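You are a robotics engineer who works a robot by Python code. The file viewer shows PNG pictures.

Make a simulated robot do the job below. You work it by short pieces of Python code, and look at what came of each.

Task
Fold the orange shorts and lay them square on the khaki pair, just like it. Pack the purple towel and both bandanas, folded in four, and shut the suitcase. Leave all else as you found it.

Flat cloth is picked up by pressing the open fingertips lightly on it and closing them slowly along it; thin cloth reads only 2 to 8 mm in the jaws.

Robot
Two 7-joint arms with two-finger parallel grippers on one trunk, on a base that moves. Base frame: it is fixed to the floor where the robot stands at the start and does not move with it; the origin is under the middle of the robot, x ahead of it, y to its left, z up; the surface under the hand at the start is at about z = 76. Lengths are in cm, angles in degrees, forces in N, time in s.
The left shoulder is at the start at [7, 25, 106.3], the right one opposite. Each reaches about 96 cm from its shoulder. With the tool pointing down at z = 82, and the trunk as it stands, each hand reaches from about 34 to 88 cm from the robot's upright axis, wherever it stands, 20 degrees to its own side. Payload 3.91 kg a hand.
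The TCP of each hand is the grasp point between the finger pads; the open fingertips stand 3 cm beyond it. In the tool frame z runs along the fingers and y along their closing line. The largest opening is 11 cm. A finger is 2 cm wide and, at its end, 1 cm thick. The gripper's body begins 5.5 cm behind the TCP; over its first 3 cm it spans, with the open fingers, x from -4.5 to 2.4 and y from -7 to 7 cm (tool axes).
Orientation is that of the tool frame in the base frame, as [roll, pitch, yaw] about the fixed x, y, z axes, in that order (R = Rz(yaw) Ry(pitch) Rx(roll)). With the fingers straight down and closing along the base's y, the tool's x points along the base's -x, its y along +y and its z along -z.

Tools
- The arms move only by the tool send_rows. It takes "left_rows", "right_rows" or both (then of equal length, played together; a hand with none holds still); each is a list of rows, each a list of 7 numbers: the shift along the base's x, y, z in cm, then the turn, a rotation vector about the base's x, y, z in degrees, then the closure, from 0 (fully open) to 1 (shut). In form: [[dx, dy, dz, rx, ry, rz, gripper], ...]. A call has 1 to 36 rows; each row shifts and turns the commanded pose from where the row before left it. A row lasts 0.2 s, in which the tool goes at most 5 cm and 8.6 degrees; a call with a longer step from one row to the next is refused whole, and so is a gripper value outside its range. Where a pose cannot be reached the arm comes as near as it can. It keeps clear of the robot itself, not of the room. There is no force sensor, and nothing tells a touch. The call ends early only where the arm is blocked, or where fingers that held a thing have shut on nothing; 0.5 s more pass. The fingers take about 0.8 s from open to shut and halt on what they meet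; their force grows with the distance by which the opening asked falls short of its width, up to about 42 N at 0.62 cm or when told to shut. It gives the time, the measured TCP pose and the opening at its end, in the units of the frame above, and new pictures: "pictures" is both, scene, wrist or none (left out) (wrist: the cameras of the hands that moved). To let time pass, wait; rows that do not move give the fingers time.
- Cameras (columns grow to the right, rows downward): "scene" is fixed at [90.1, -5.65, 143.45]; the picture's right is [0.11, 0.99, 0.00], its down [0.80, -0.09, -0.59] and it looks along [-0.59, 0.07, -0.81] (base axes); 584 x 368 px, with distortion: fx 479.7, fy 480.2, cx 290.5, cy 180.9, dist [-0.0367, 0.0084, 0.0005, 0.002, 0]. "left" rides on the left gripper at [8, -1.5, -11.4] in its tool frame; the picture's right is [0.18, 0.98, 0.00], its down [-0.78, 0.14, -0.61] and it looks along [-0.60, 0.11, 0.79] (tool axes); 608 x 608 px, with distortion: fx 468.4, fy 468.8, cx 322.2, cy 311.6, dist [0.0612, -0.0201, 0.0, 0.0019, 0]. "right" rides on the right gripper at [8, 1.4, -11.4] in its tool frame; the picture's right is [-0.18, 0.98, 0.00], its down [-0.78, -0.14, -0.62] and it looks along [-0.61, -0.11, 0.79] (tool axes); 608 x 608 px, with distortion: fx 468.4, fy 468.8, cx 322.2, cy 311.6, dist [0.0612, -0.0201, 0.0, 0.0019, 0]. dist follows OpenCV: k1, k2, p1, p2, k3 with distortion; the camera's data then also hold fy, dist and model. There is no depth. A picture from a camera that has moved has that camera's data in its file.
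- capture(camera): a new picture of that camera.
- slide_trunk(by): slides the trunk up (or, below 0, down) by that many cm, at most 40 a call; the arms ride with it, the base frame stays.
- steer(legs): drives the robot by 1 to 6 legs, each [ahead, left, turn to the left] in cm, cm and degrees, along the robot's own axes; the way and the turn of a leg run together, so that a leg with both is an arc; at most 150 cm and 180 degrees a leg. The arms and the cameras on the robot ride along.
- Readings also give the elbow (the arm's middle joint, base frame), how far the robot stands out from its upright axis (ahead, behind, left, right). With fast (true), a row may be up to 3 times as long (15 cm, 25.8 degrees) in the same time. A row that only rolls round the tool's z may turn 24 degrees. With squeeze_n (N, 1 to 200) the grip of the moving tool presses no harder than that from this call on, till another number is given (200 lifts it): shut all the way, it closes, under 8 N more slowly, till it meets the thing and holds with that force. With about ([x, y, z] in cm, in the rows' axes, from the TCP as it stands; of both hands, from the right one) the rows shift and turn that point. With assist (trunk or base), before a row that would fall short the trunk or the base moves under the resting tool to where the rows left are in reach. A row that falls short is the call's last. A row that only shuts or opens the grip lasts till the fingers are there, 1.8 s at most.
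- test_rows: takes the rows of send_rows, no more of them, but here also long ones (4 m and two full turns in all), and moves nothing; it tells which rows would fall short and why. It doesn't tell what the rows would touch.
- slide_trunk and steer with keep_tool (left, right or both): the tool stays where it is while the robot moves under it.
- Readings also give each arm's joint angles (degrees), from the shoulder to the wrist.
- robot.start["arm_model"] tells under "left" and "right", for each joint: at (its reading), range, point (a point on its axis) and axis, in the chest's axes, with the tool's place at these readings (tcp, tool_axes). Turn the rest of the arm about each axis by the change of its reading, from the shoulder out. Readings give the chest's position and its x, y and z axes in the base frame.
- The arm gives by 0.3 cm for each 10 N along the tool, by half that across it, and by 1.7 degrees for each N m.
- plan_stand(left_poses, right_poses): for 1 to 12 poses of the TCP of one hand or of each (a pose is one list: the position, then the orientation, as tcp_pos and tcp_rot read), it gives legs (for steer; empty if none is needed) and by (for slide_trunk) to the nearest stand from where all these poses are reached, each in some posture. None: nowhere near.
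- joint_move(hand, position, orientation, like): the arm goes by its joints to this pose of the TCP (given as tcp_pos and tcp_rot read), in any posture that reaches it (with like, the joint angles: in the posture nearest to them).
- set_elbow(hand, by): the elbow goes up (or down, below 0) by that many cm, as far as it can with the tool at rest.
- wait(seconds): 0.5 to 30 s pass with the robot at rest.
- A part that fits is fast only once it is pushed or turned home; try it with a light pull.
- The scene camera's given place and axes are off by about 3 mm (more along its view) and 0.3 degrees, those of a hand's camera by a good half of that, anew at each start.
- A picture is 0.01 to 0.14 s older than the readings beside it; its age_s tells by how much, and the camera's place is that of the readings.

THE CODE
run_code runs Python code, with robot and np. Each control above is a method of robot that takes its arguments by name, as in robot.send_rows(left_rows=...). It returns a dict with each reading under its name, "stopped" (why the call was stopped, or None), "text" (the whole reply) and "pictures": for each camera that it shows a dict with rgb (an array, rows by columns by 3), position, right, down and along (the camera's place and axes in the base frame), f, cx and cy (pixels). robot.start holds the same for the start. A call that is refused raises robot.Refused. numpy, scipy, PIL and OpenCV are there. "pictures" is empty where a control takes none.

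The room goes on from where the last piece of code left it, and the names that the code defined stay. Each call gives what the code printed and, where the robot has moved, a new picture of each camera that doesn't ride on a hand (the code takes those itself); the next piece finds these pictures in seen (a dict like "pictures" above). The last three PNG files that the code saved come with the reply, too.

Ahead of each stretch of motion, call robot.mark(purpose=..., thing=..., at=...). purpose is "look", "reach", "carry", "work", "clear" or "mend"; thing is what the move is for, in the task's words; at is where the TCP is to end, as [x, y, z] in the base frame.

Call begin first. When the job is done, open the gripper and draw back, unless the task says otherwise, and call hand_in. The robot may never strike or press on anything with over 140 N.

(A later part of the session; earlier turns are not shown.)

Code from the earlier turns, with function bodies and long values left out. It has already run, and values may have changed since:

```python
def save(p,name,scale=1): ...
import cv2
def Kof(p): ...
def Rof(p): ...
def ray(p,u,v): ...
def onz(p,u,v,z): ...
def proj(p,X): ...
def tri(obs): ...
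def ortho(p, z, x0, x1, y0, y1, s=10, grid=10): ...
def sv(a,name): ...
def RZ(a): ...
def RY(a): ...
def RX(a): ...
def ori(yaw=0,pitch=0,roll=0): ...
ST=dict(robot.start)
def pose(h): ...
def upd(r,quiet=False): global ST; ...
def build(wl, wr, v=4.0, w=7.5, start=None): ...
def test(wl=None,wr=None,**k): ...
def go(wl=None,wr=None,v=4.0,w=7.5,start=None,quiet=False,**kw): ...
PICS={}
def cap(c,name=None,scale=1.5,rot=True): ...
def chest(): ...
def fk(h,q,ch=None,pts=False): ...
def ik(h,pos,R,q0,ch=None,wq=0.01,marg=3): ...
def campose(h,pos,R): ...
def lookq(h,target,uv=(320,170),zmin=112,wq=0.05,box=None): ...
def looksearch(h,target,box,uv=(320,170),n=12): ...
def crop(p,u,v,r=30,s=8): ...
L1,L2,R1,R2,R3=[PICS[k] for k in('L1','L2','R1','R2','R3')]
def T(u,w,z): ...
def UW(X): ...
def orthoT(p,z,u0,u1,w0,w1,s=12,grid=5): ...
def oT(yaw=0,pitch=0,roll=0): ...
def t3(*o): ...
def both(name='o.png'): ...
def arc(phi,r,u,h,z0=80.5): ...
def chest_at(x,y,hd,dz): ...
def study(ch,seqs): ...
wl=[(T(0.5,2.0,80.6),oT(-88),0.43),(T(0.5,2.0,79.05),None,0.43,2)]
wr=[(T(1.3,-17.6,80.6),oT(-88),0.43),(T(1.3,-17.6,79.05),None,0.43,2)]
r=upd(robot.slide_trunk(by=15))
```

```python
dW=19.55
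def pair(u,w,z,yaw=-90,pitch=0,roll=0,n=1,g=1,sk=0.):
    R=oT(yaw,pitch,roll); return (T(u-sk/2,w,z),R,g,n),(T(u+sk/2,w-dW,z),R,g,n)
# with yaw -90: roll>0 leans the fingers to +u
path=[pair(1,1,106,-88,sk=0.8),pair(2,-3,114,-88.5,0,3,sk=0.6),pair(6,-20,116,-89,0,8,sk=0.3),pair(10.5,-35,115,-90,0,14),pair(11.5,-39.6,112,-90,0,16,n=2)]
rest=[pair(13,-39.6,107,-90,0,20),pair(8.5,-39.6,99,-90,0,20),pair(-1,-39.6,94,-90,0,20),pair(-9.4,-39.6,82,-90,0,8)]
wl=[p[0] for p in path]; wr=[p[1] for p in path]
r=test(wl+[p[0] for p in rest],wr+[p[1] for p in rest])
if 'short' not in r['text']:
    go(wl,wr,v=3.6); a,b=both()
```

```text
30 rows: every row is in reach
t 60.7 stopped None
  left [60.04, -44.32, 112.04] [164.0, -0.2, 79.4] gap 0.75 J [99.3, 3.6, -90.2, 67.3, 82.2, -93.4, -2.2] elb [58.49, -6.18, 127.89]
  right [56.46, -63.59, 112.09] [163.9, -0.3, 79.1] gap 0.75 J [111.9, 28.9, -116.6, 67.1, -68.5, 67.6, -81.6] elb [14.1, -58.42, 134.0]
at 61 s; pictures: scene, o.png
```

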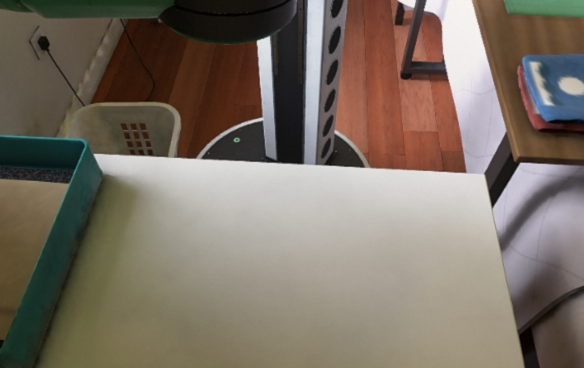

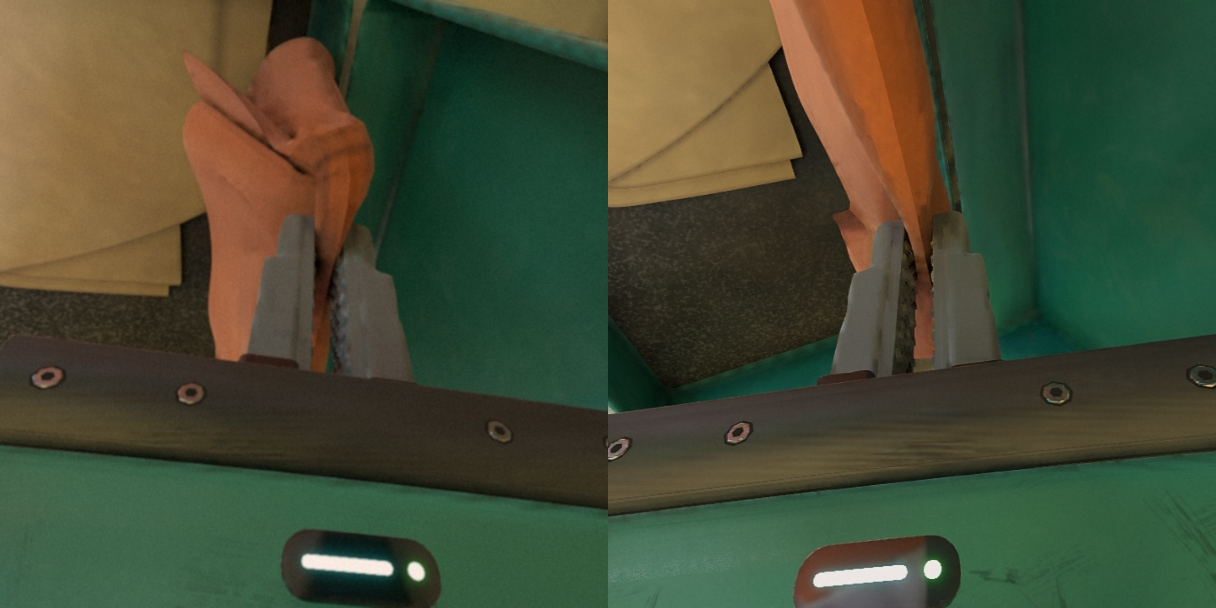

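```python
L5,R5=a,b; PICS['L5']=a; PICS['R5']=b
print('waist end',UW(onz(L5,300,40,85)),UW(onz(L5,258,70,85)),UW(onz(L5,333,65,85)))
print('hem inner',UW(onz(L5,187,55,93)),UW(onz(L5,186,125,93)),'hem outer',UW(onz(R5,835-608,215,93)))
print('khaki hem1',t3((L5,181,284,1),(R5,803-608,157,1),(R1,311,374,1.5)))
print('khaki hem2',t3((L5,168,295,1),(R5,794-608,178,1),(R1,286,367,1.5)))
print('khaki cross',t3((L5,181,224,1),(R5,769-608,64,1),(R1,562,514,2.2)))
sv(np.hstack([orthoT(L5,78.3,-15,25,-75,-28,14),orthoT(R5,78.3,-15,25,-90,-43,14)]),'o2.png')
sv(cv2.resize(L5['rgb'][0:330,120:450],None,fx=3,fy=3,interpolation=cv2.INTER_CUBIC),'o3.png')
```

```text
waist end [ 17.12 -37.52  85.  ] [ 14.29 -39.8   85.  ] [ 19.91 -38.79  85.  ]
hem inner [  8.84 -37.84  93.  ] [  8.75 -41.52  93.  ] hem outer [  9.19 -64.32  93.  ]
khaki hem1 (array([  8.42, -64.68,  77.1 ]), [0.68, 0.6, 0.12])
khaki hem2 (array([  6.96, -66.39,  76.96]), [0.72, 0.63, 0.19])
khaki cross (array([  8.44, -56.92,  77.51]), [0.74, 0.62, 0.34])
at 61 s; pictures: o2.png, o3.png
```

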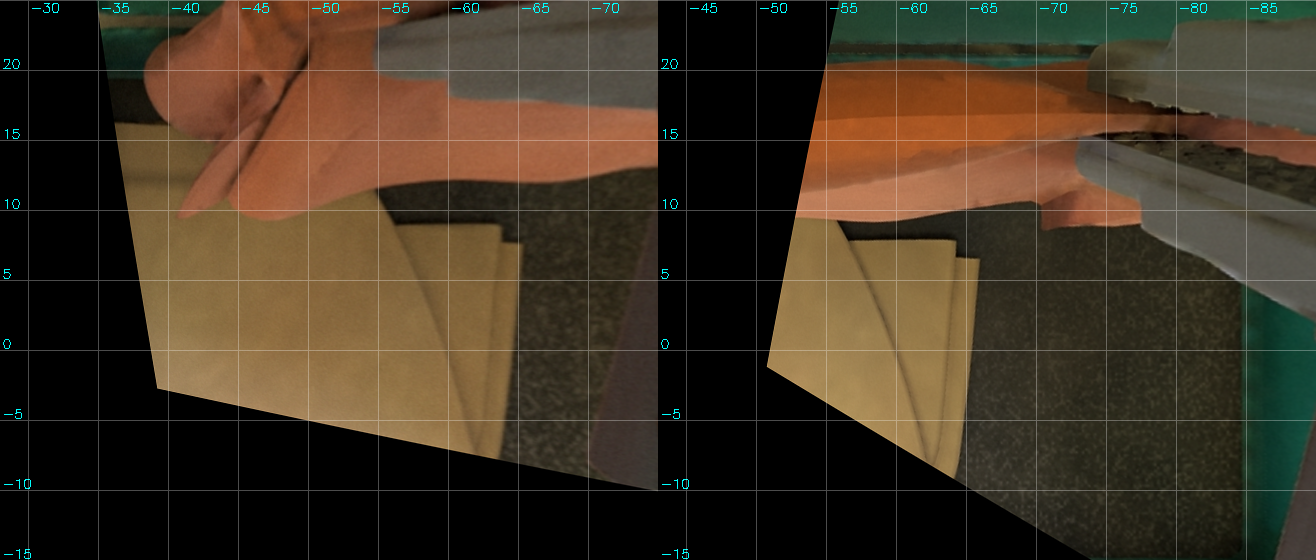

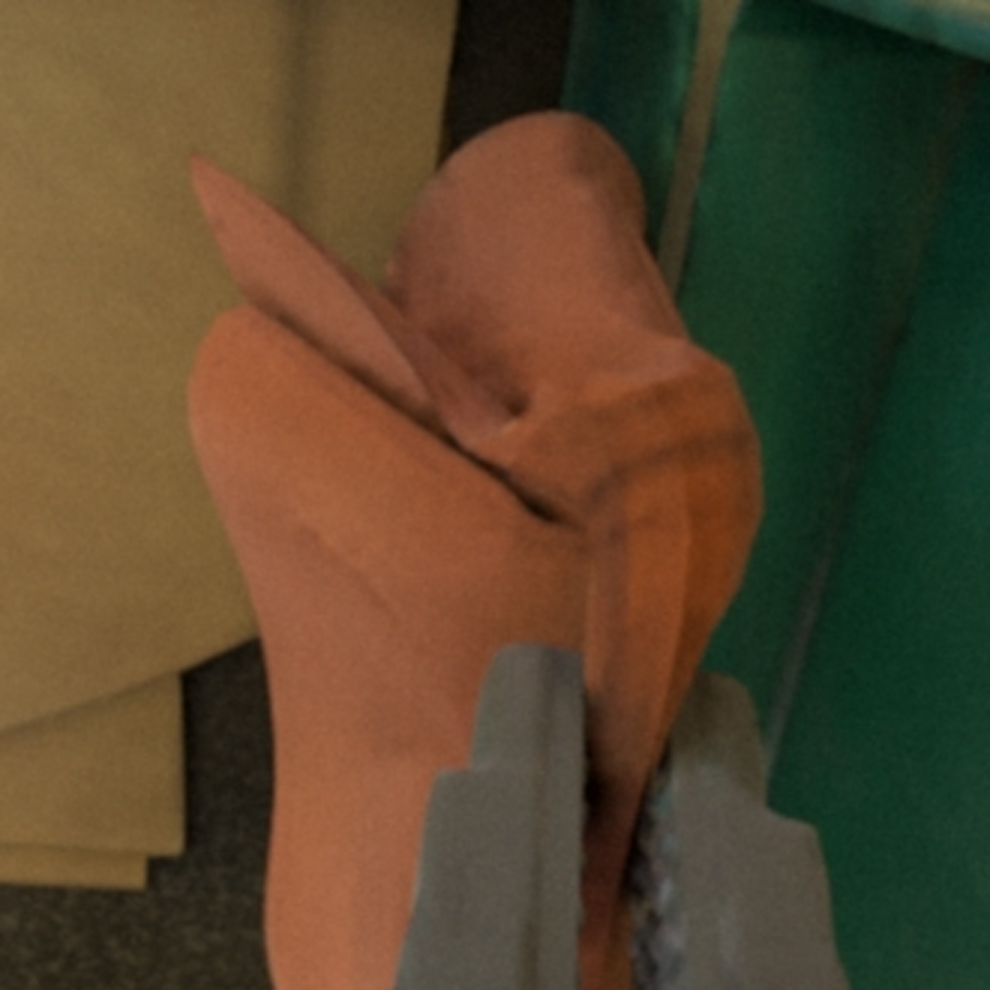

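```python
def tp(u,h,lean,w=-39.9,n=1,g=1):
    return pair(u-3*np.sin(np.radians(lean)),w,78.3+h+3*np.cos(np.radians(lean)),-90,0,lean,n=n,g=g)
path=[tp(9.8,30,14,n=2),tp(9.8,25.5,16,n=2),tp(9.5,21,22,n=2),tp(9.0,17,26,n=2),tp(7.5,15.2,26)]
go([p[0] for p in path],[p[1] for p in path],v=3); a,b=both()
```

```text
t 65.1 stopped None
  left [54.81, -43.51, 96.34] [154.0, 0.0, 79.7] gap 0.75 J [89.9, 2.2, -101.5, 79.5, 66.3, -85.0, 16.1] elb [58.39, -7.3, 121.01]
  right [51.2, -62.73, 96.23] [154.1, -0.1, 79.8] gap 0.75 J [104.4, 39.0, -124.6, 86.3, -86.4, 41.2, -68.2] elb [8.68, -62.1, 128.3]
at 65 s; pictures: scene, o.png
```

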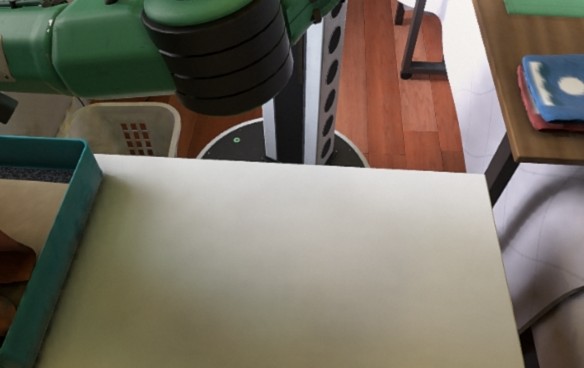

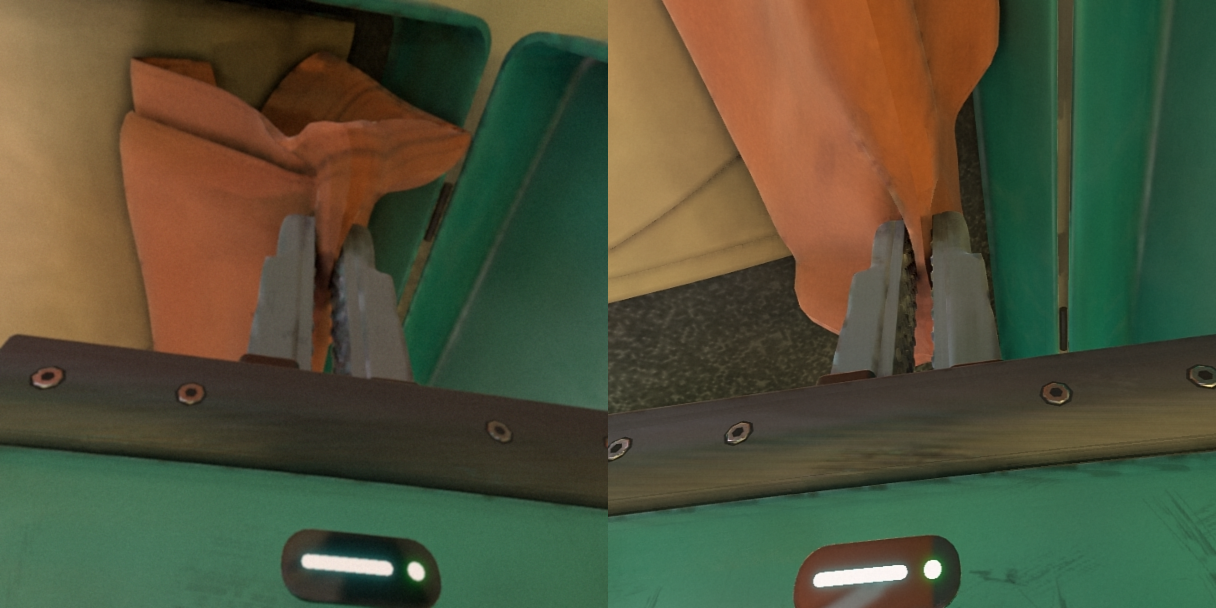

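```python
s=cap('scene'); L6=a; R6=b
sv(cv2.resize(a['rgb'][0:360,80:520],None,fx=3,fy=3,interpolation=cv2.INTER_CUBIC),'o.png')
im=s['rgb'][180:368,0:110].astype(float); im=np.clip(255*(im/255)**0.7*1.15,0,255).astype(np.uint8)
sv(np.hstack([cv2.resize(im,None,fx=5,fy=5,interpolation=cv2.INTER_CUBIC),cv2.resize(orthoT(s,79,-12,20,-52,-32,29),(580,940))]),'o2.png')
print('cam',UW(a['position']))
for uv,z in[((132,58),80),((212,63),79),((317,52),79),((262,110),79),((470,135),84.5),((352,25),78.3),((122,125),79),((150,335),79)]: print(uv,UW(onz(a,*uv,z)))
```

```text
cam [ -0.08 -31.84 105.94]
(132, 58) [  3.67 -37.8   80.  ]
(212, 63) [  7.72 -37.87  79.  ]
(317, 52) [ 13.69 -36.79  79.  ]
(262, 110) [ 10.73 -40.04  79.  ]
(470, 135) [ 21.83 -39.22  84.5 ]
(352, 25) [ 16.01 -35.37  78.3 ]
(122, 125) [  3.1  -41.22  79.  ]
(150, 335) [  3.86 -56.11  79.  ]
at 65 s; pictures: o.png, o2.png
```

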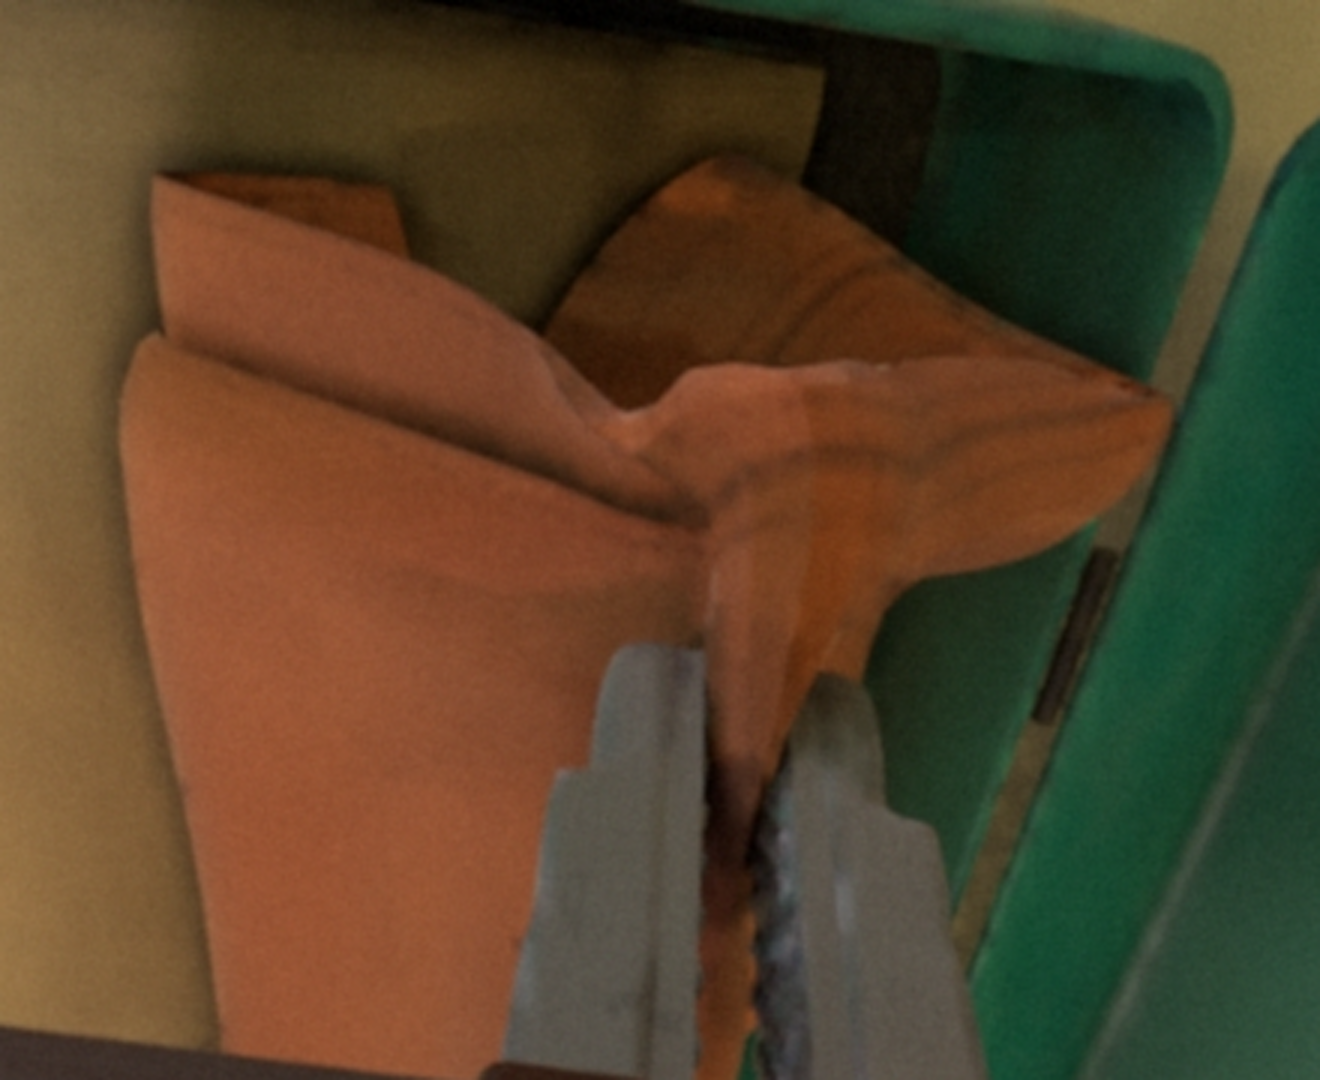

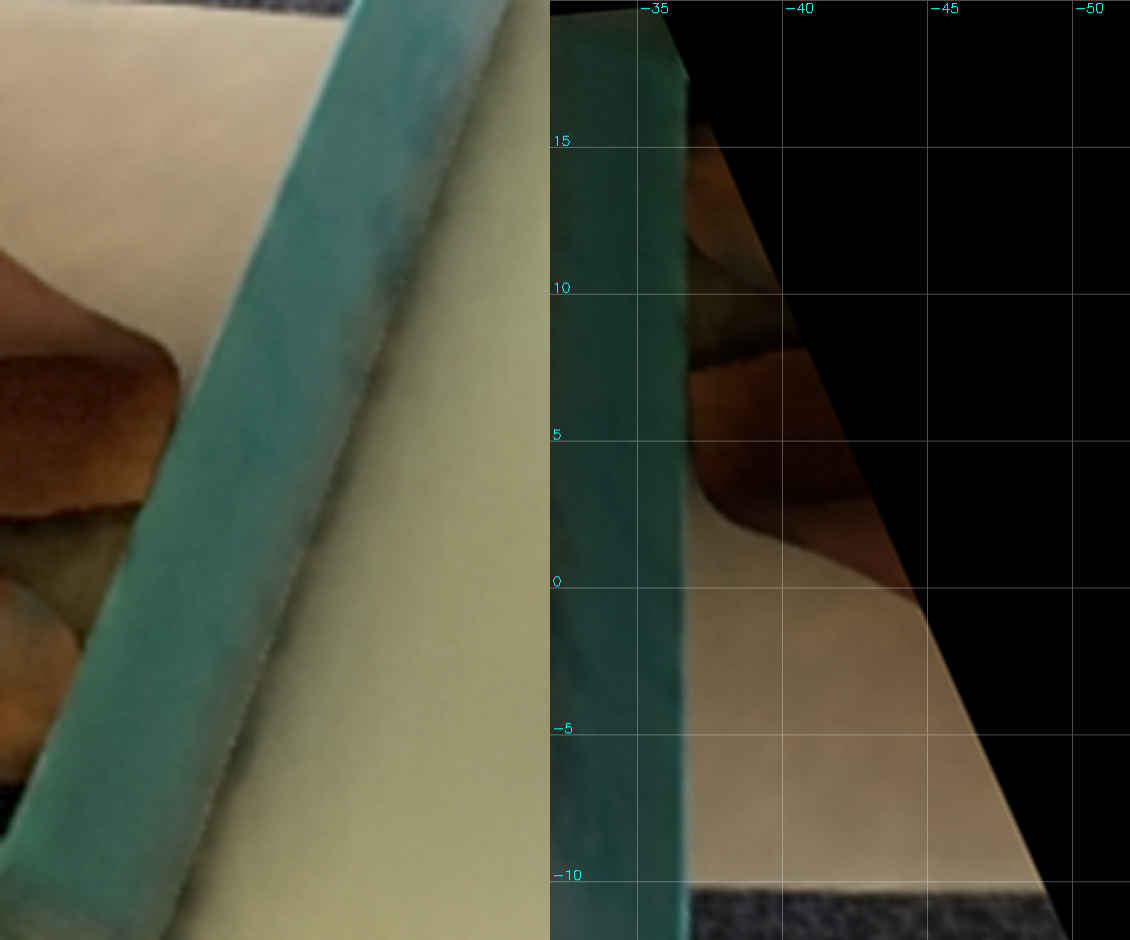

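```python
path=[tp(4,15.8,16,-39.7),tp(0.5,15.0,8,-39.6),tp(-2.5,13,4,-39.5)]
go([p[0] for p in path],[p[1] for p in path],v=2.5,w=6); a,b=both()
sv(cv2.resize(a['rgb'][0:360,120:608],None,fx=2.5,fy=2.5,interpolation=cv2.INTER_CUBIC),'o2.png')
```

```text
t 67.0 stopped None
  left [46.15, -41.54, 94.3] [175.9, 0.0, 79.7] gap 0.72 J [84.8, 2.9, -95.0, 82.5, 81.3, -85.1, 15.6] elb [58.5, -6.79, 117.52]
  right [42.6, -60.76, 94.29] [175.8, 0.1, 79.7] gap 0.75 J [104.9, 41.6, -124.3, 90.5, -80.0, 62.1, -71.3] elb [7.0, -62.61, 128.21]
at 67 s; pictures: scene, o.png, o2.png
```

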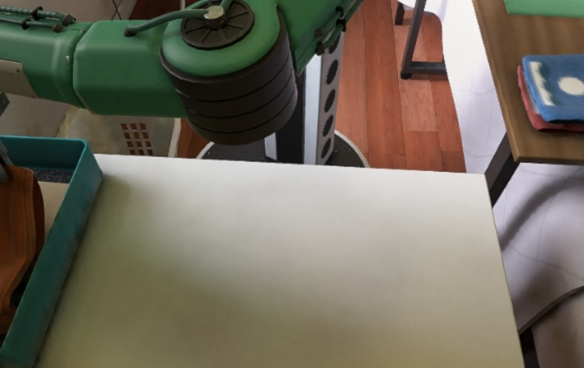

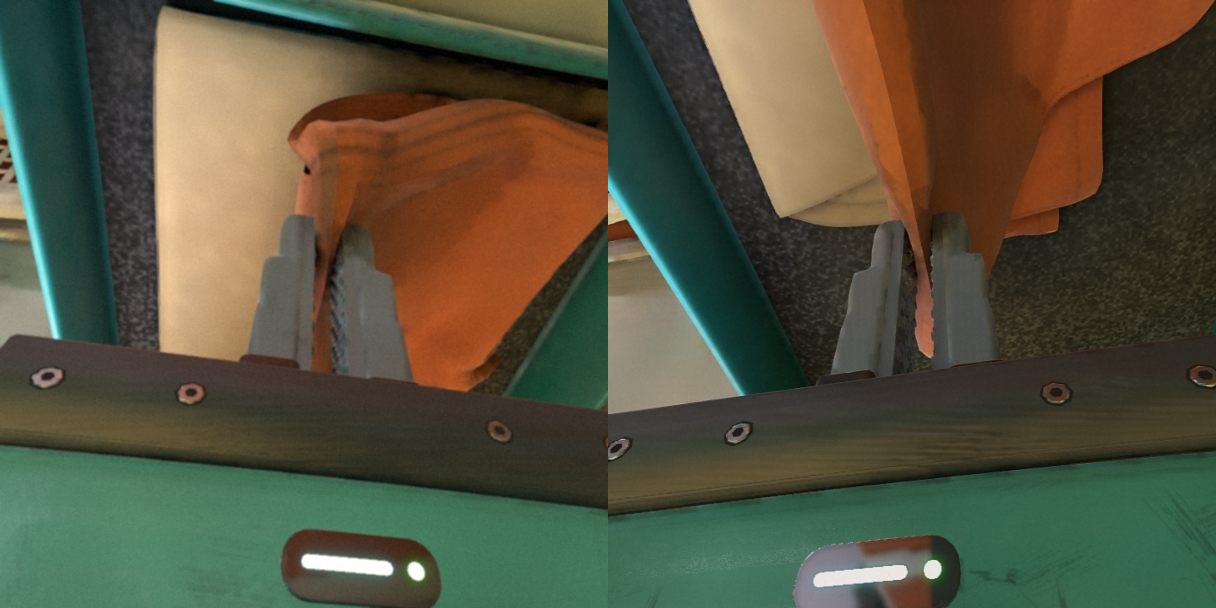

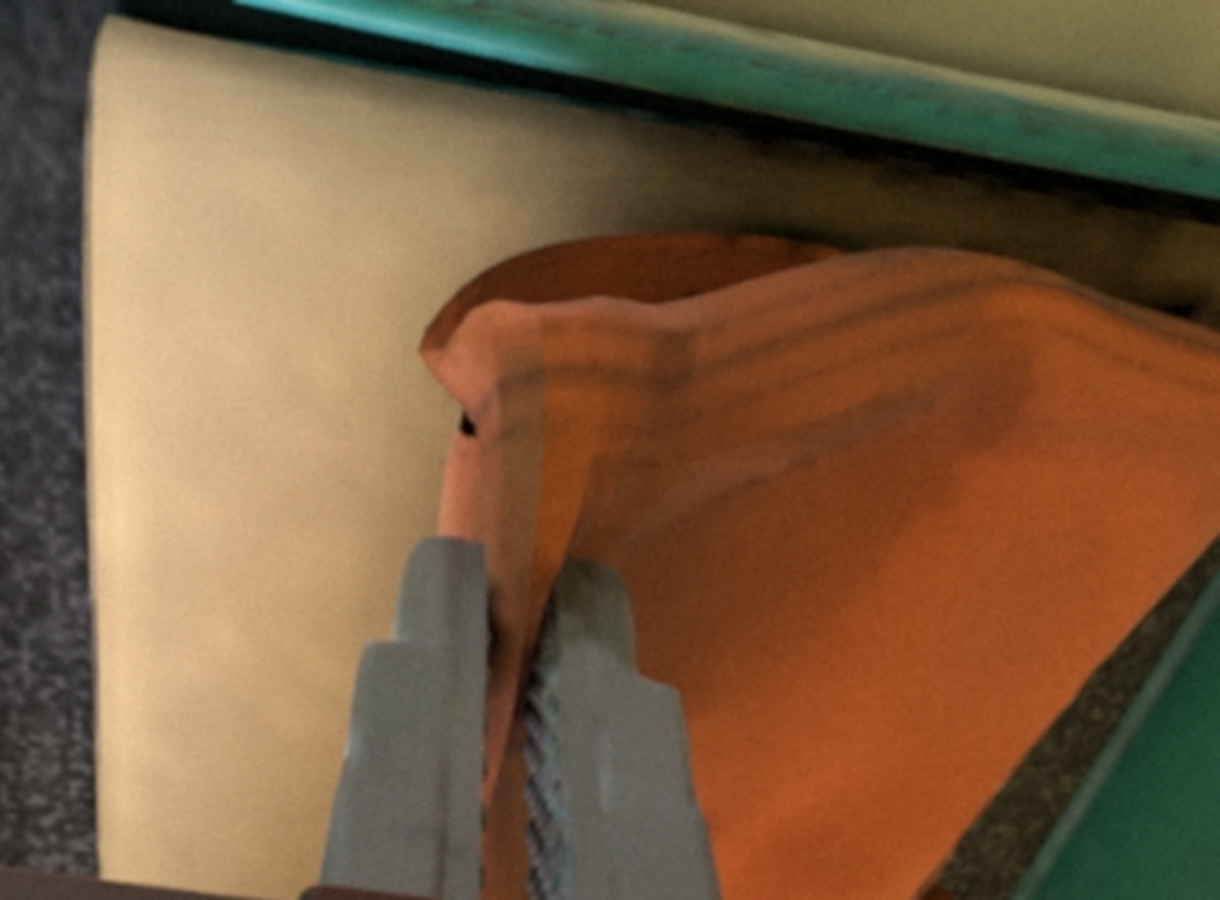

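```python
L7,R7=a,b; s=cap('scene')
sv(np.hstack([orthoT(a,78.7,-18,22,-70,-30,16),orthoT(b,78.0,-18,22,-80,-40,16)]),'o2.png')
im=s['rgb'][130:368,0:110].astype(float); im=np.clip(255*(im/255)**0.7*1.15,0,255).astype(np.uint8)
sv(cv2.resize(im,None,fx=4,fy=4,interpolation=cv2.INTER_CUBIC),'o3.png')
print('khaki near-left',t3((a,162,8,1),(R1,543,7,1.5)),'near-right',t3((b,781-608,217,1),(R1,270,236,2.2)))
print(UW(pose('left')[0]),UW(pose('right')[0]))
```

```text
khaki near-left (array([-10.4 , -35.77,  76.39]), [0.01, 0.01]) near-right (array([-11.58, -62.82,  78.32]), [0.07, 0.07])
[ -2.7  -39.49  94.3 ] [ -2.69 -59.04  94.29]
at 67 s; pictures: o2.png, o3.png
```

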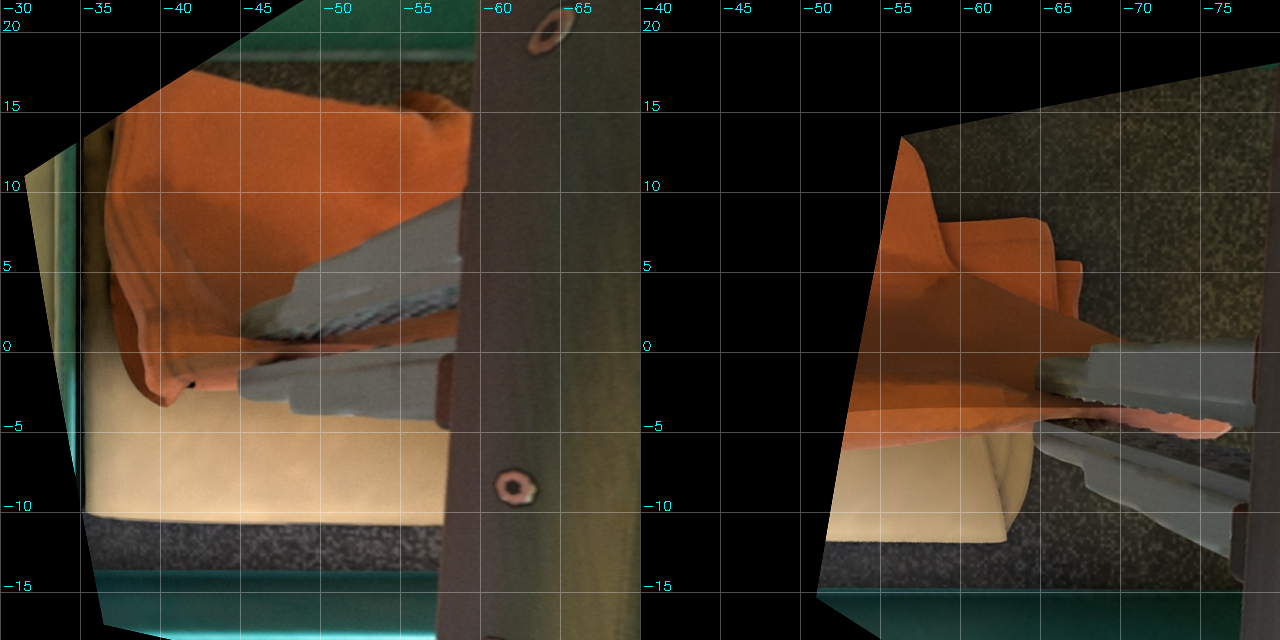

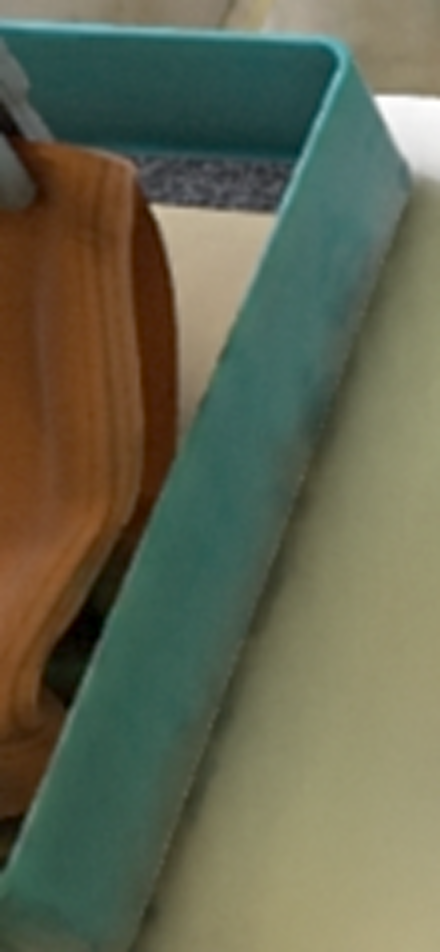

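```python
path=[tp(3,20,10,-39.5),tp(8,28,15,-39.5),tp(12,34,20,-39.5),tp(16.3,34,22,-39.5,n=3)]
r=test([p[0] for p in path],[p[1] for p in path])
if 'short' not in r['text']:
    robot.mark(purpose='mend',thing='orange shorts',at=list(map(float,path[-1][1][0].round(1))))
    go([p[0] for p in path],[p[1] for p in path],v=3.3); a,b=both()
    print('waist end',[UW(onz(a,300,40,z)) for z in(87,)])
    sv(cv2.resize(a['rgb'][0:330,120:500],None,fx=3,fy=3,interpolation=cv2.INTER_CUBIC),'o2.png')
```

```text
11 rows: every row is in reach
t 70.0 stopped None
  left [63.74, -44.86, 115.13] [158.2, -0.1, 79.2] gap 0.72 J [101.8, 3.3, -91.1, 63.3, 78.7, -92.6, -6.4] elb [58.1, -6.19, 129.59]
  right [60.18, -64.11, 115.1] [157.9, 0.1, 79.5] gap 0.72 J [110.0, 26.4, -110.9, 61.1, -71.7, 66.6, -83.2] elb [15.9, -57.72, 133.3]
waist end [array([ 24.29, -37.76,  87.  ])]
at 70 s; pictures: scene, o.png, o2.png
```

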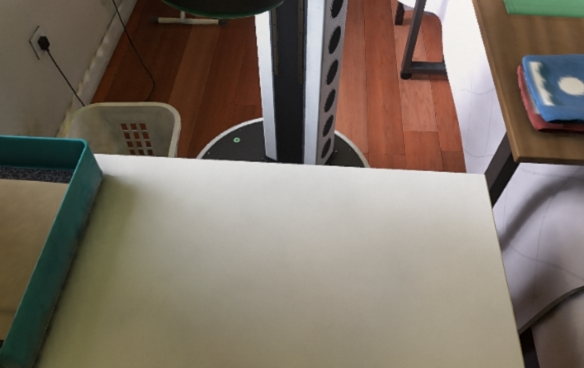

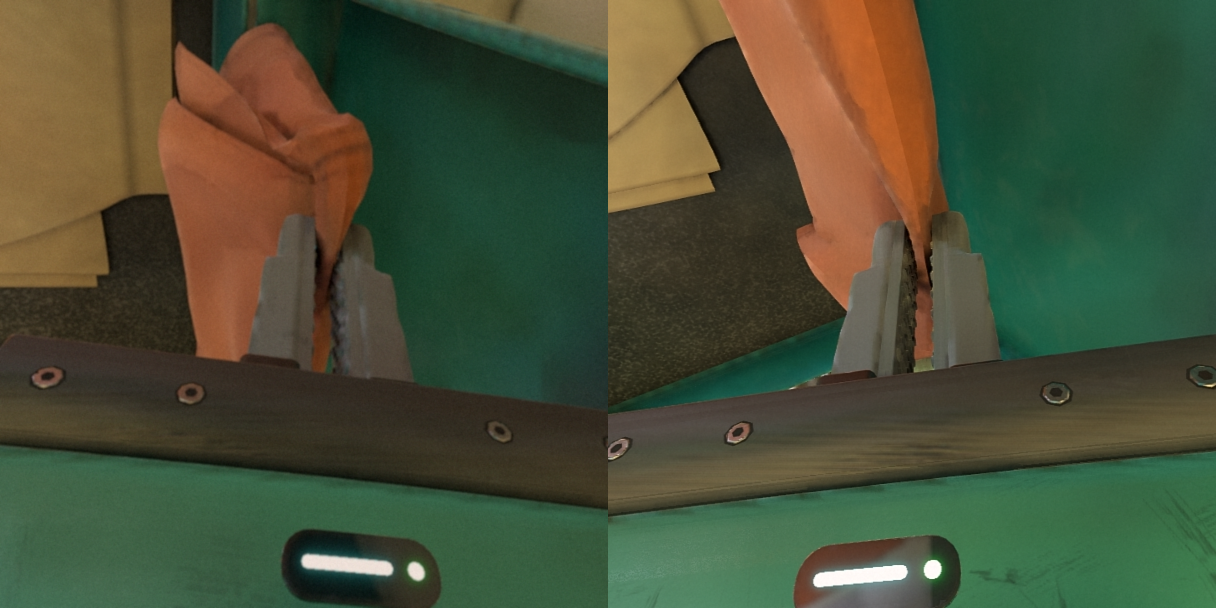

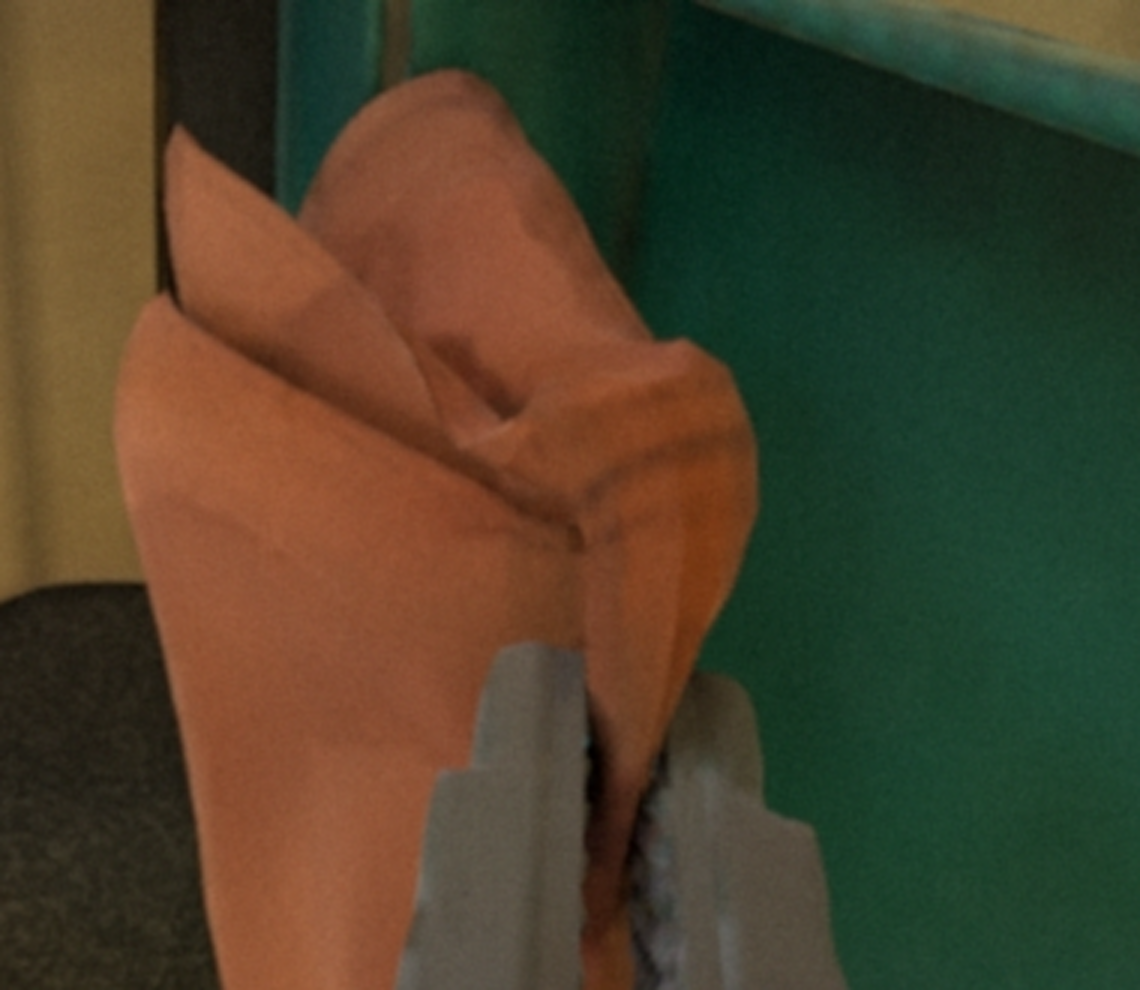

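```python
robot.mark(purpose='carry',thing='orange shorts',at=list(map(float,T(-10,-59,82.5).round(1))))
path=[tp(18.5,33.5,22,-39.5),tp(18.5,31.5,20,-39.5,n=2),tp(14.5,30.3,14,-39.5,n=2),tp(11,28.3,10,-39.5,n=2),tp(8.8,25.8,10,-39.5,n=2)]
go([p[0] for p in path],[p[1] for p in path],v=3.3); a,b=both()
sv(cv2.resize(a['rgb'][0:360,120:608],None,fx=2.5,fy=2.5,interpolation=cv2.INTER_CUBIC),'o2.png')
```

```text
t 72.7 stopped None
  left [57.02, -43.52, 107.04] [169.5, 0.4, 79.6] gap 0.72 J [94.7, 4.8, -89.9, 71.8, 83.6, -91.8, 1.9] elb [59.3, -5.82, 124.71]
  right [53.4, -62.72, 106.98] [169.9, 0.2, 79.3] gap 0.72 J [108.5, 31.4, -115.8, 72.1, -72.3, 70.2, -78.8] elb [13.11, -59.6, 131.69]
at 73 s; pictures: scene, o.png, o2.png
```

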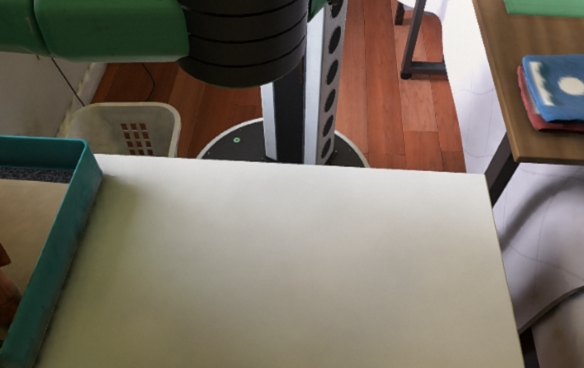

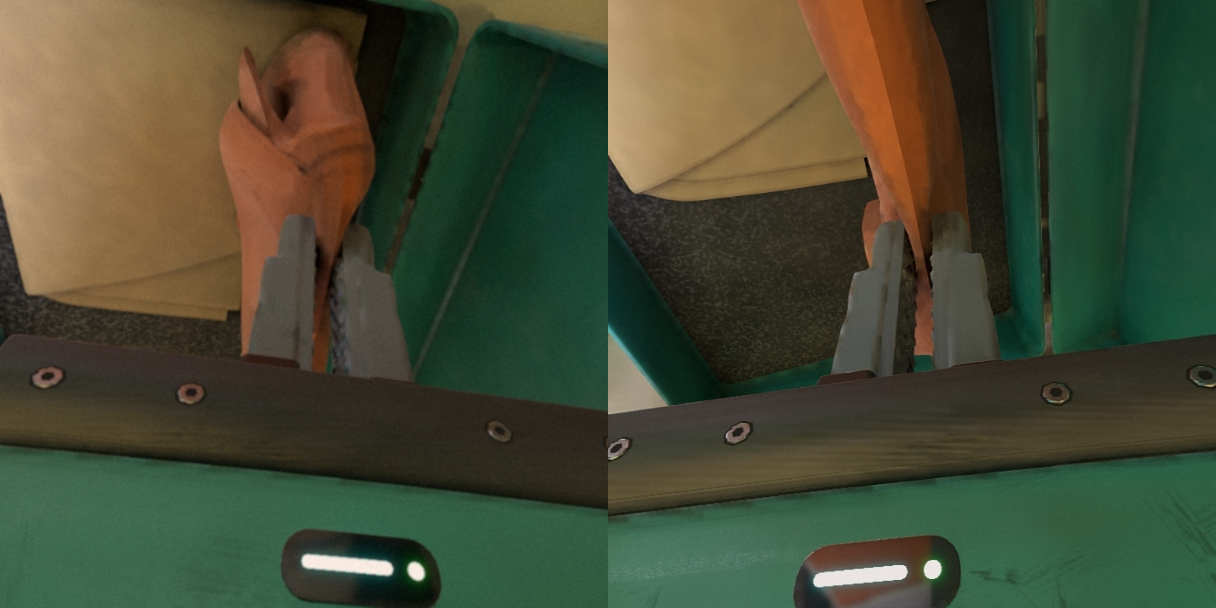

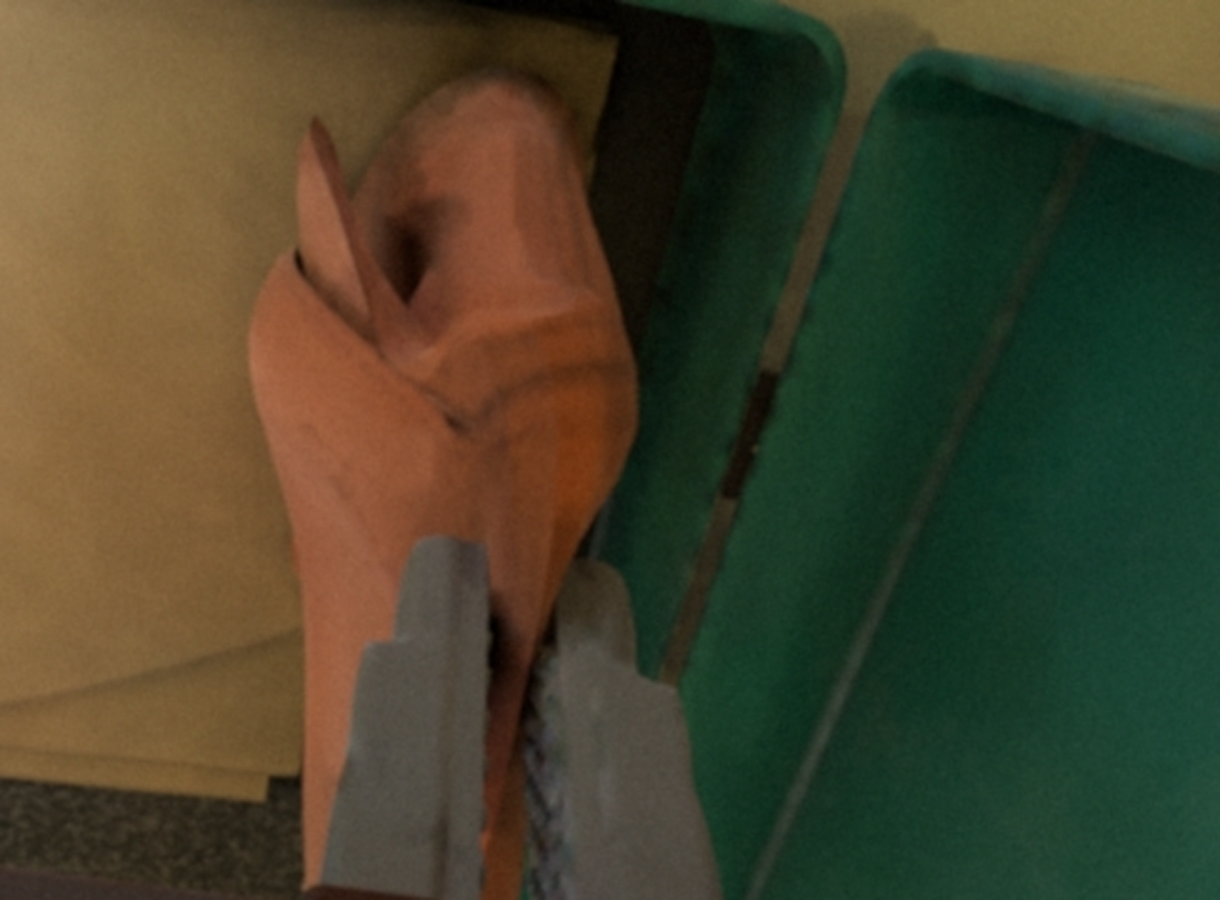

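```python
path=[tp(13.8,26.0,8,-39.4,n=2),tp(13.8,23.8,5,-39.4,n=2),tp(9.7,22.6,3,-39.4,n=2),tp(5.5,20.8,3,-39.4,n=2),tp(1.0,19.0,3,-39.4,n=2)]
go([p[0] for p in path],[p[1] for p in path],v=3.3); a,b=both()
s=cap('scene')
im=s['rgb'][130:368,0:110].astype(float); im=np.clip(255*(im/255)**0.7*1.15,0,255).astype(np.uint8)
sv(np.hstack([cv2.resize(a['rgb'][0:381,120:608],(1220,952),interpolation=cv2.INTER_CUBIC),cv2.resize(im,None,fx=4,fy=4,interpolation=cv2.INTER_CUBIC)]),'o2.png')
```

```text
t 77.8 stopped None
  left [49.69, -42.08, 100.3] [177.2, -0.1, 79.6] gap 0.72 J [89.1, 4.3, -91.6, 79.0, 86.5, -88.6, 9.8] elb [59.21, -6.08, 120.78]
  right [46.15, -61.3, 100.35] [177.3, -0.2, 79.4] gap 0.72 J [107.2, 37.6, -120.4, 83.5, -74.3, 69.9, -74.9] elb [9.31, -61.5, 130.19]
at 79 s; pictures: scene, o.png, o2.png
```

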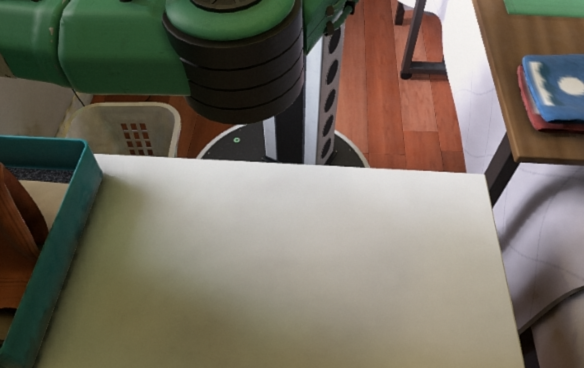

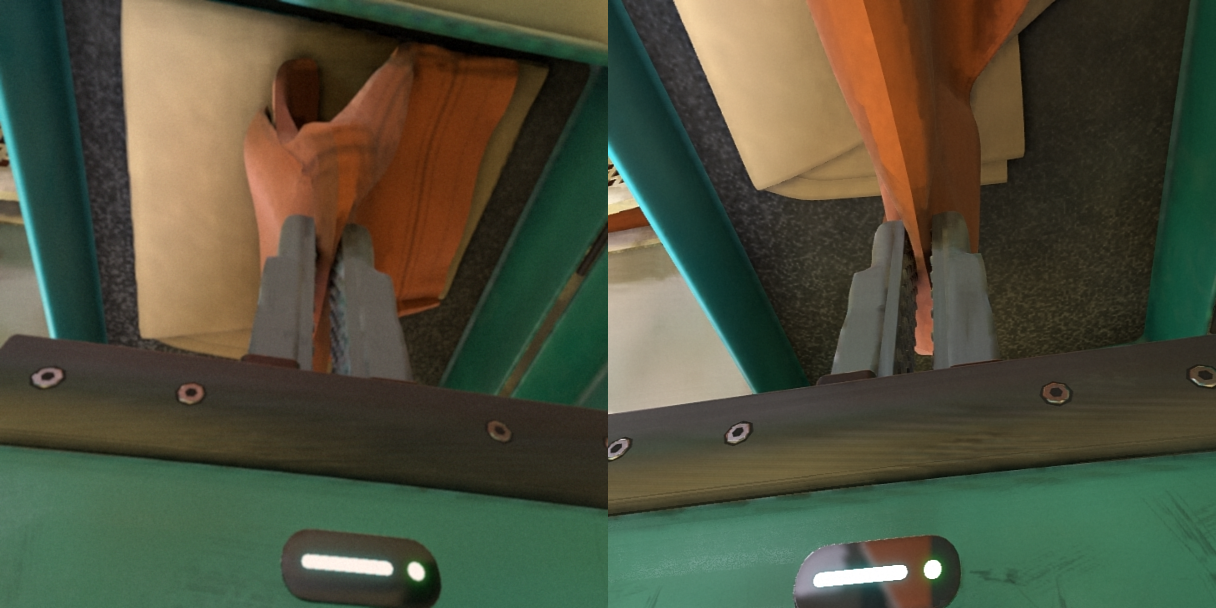

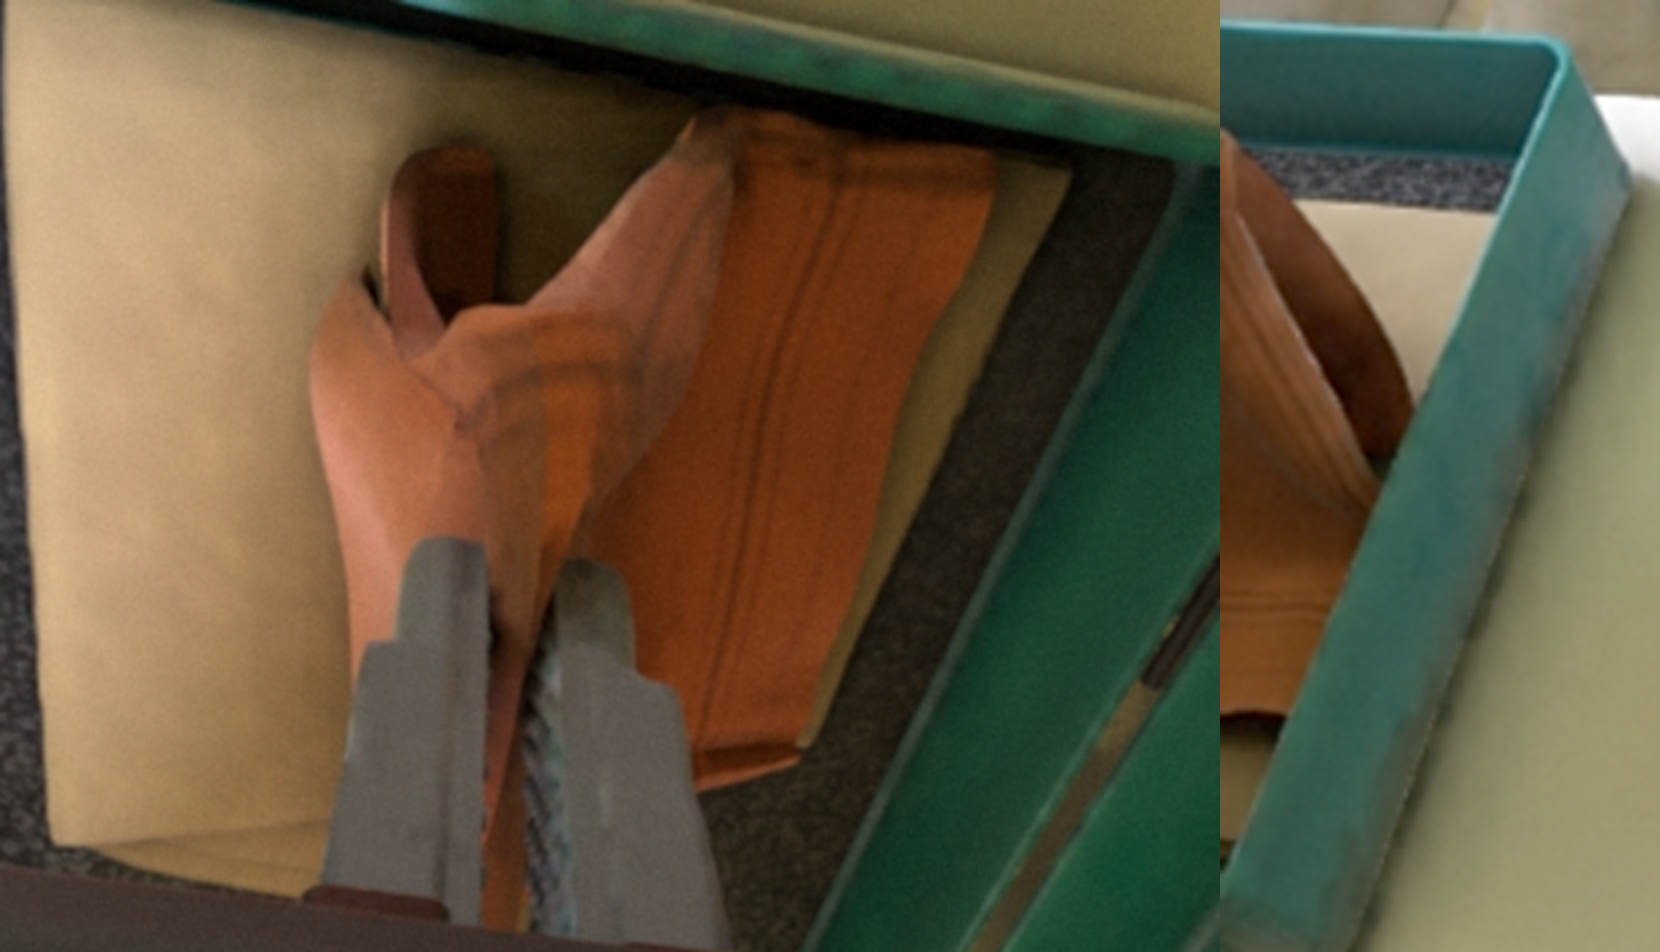

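```python
for nm,uv,z in[('hem',(318,70),79),('hem bend',(277,80),79.5),('waist L',(517,62),79.3),('waist mid',(470,195),79),('waist R',(440,300),79),('khaki waist L',(548,68),78.7),('khaki waist R',(443,298),78.7),('fold',(405,45),80)]: print(nm,UW(onz(a,*uv,z)))
sv(orthoT(a,79,-15,22,-70,-30,22),'o2.png')
```

```text
hem [  1.35 -37.67  79.  ]
hem bend [ -1.1  -38.55  79.5 ]
waist L [ 13.42 -35.2   79.3 ]
waist mid [ 14.03 -44.03  79.  ]
waist R [ 15.14 -53.79  79.  ]
khaki waist L [ 15.81 -35.28  78.7 ]
khaki waist R [ 15.48 -53.75  78.7 ]
fold [  6.11 -35.34  80.  ]
at 79 s; pictures: o2.png
```

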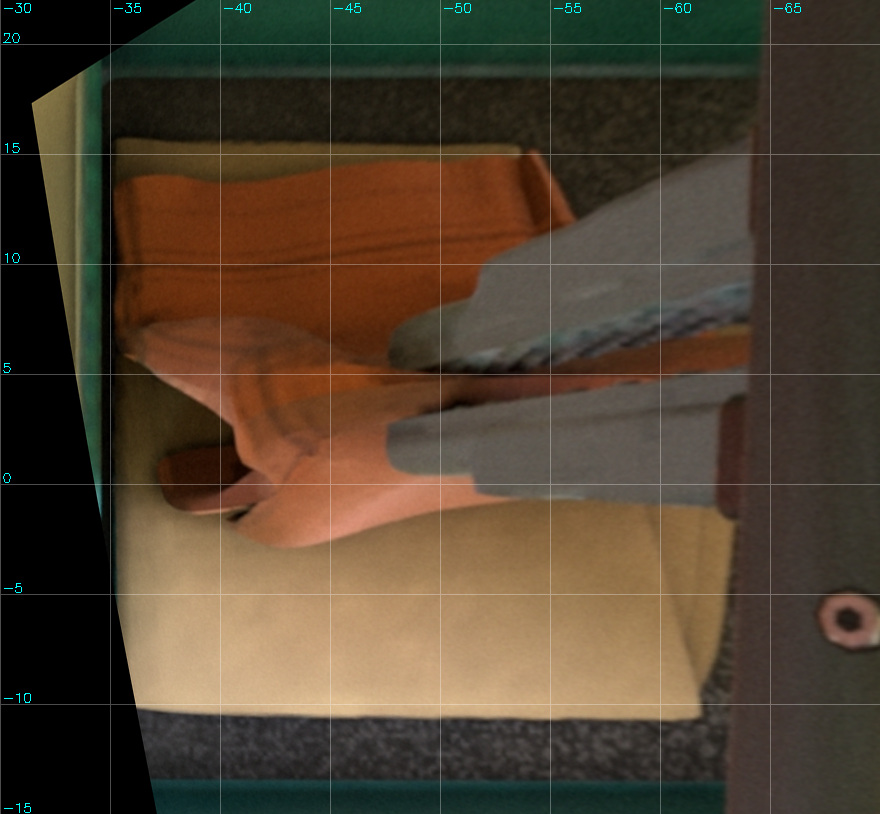

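```python
def tp(u,h,lean,w=-39.4,n=1,g=1,sk=0):
    return pair(u-3*np.sin(np.radians(lean)),w,78.3+h+3*np.cos(np.radians(lean)),-90+np.degrees(sk/dW),0,lean,n=n,g=g,sk=sk)
path=[tp(3,21.5,7,n=2),tp(7,22.2,14,n=2),tp(10,21.7,20,n=2),tp(9.8,19.5,20,n=2),tp(8.2,17.5,20,n=1)]
go([p[0] for p in path],[p[1] for p in path],v=3.3); a,b=both()
sv(orthoT(a,79,-15,22,-70,-30,22),'o2.png')
```

```text
t 82.0 stopped None
  left [55.92, -43.21, 98.6] [160.1, 0.0, 79.6] gap 0.69 J [90.4, 4.1, -97.6, 77.6, 72.0, -85.9, 10.5] elb [59.1, -6.21, 121.39]
  right [52.29, -62.46, 98.58] [160.1, 0.0, 79.4] gap 0.72 J [103.4, 36.9, -118.9, 81.9, -82.5, 52.2, -71.8] elb [10.2, -61.6, 128.09]
at 82 s; pictures: scene, o.png, o2.png
```

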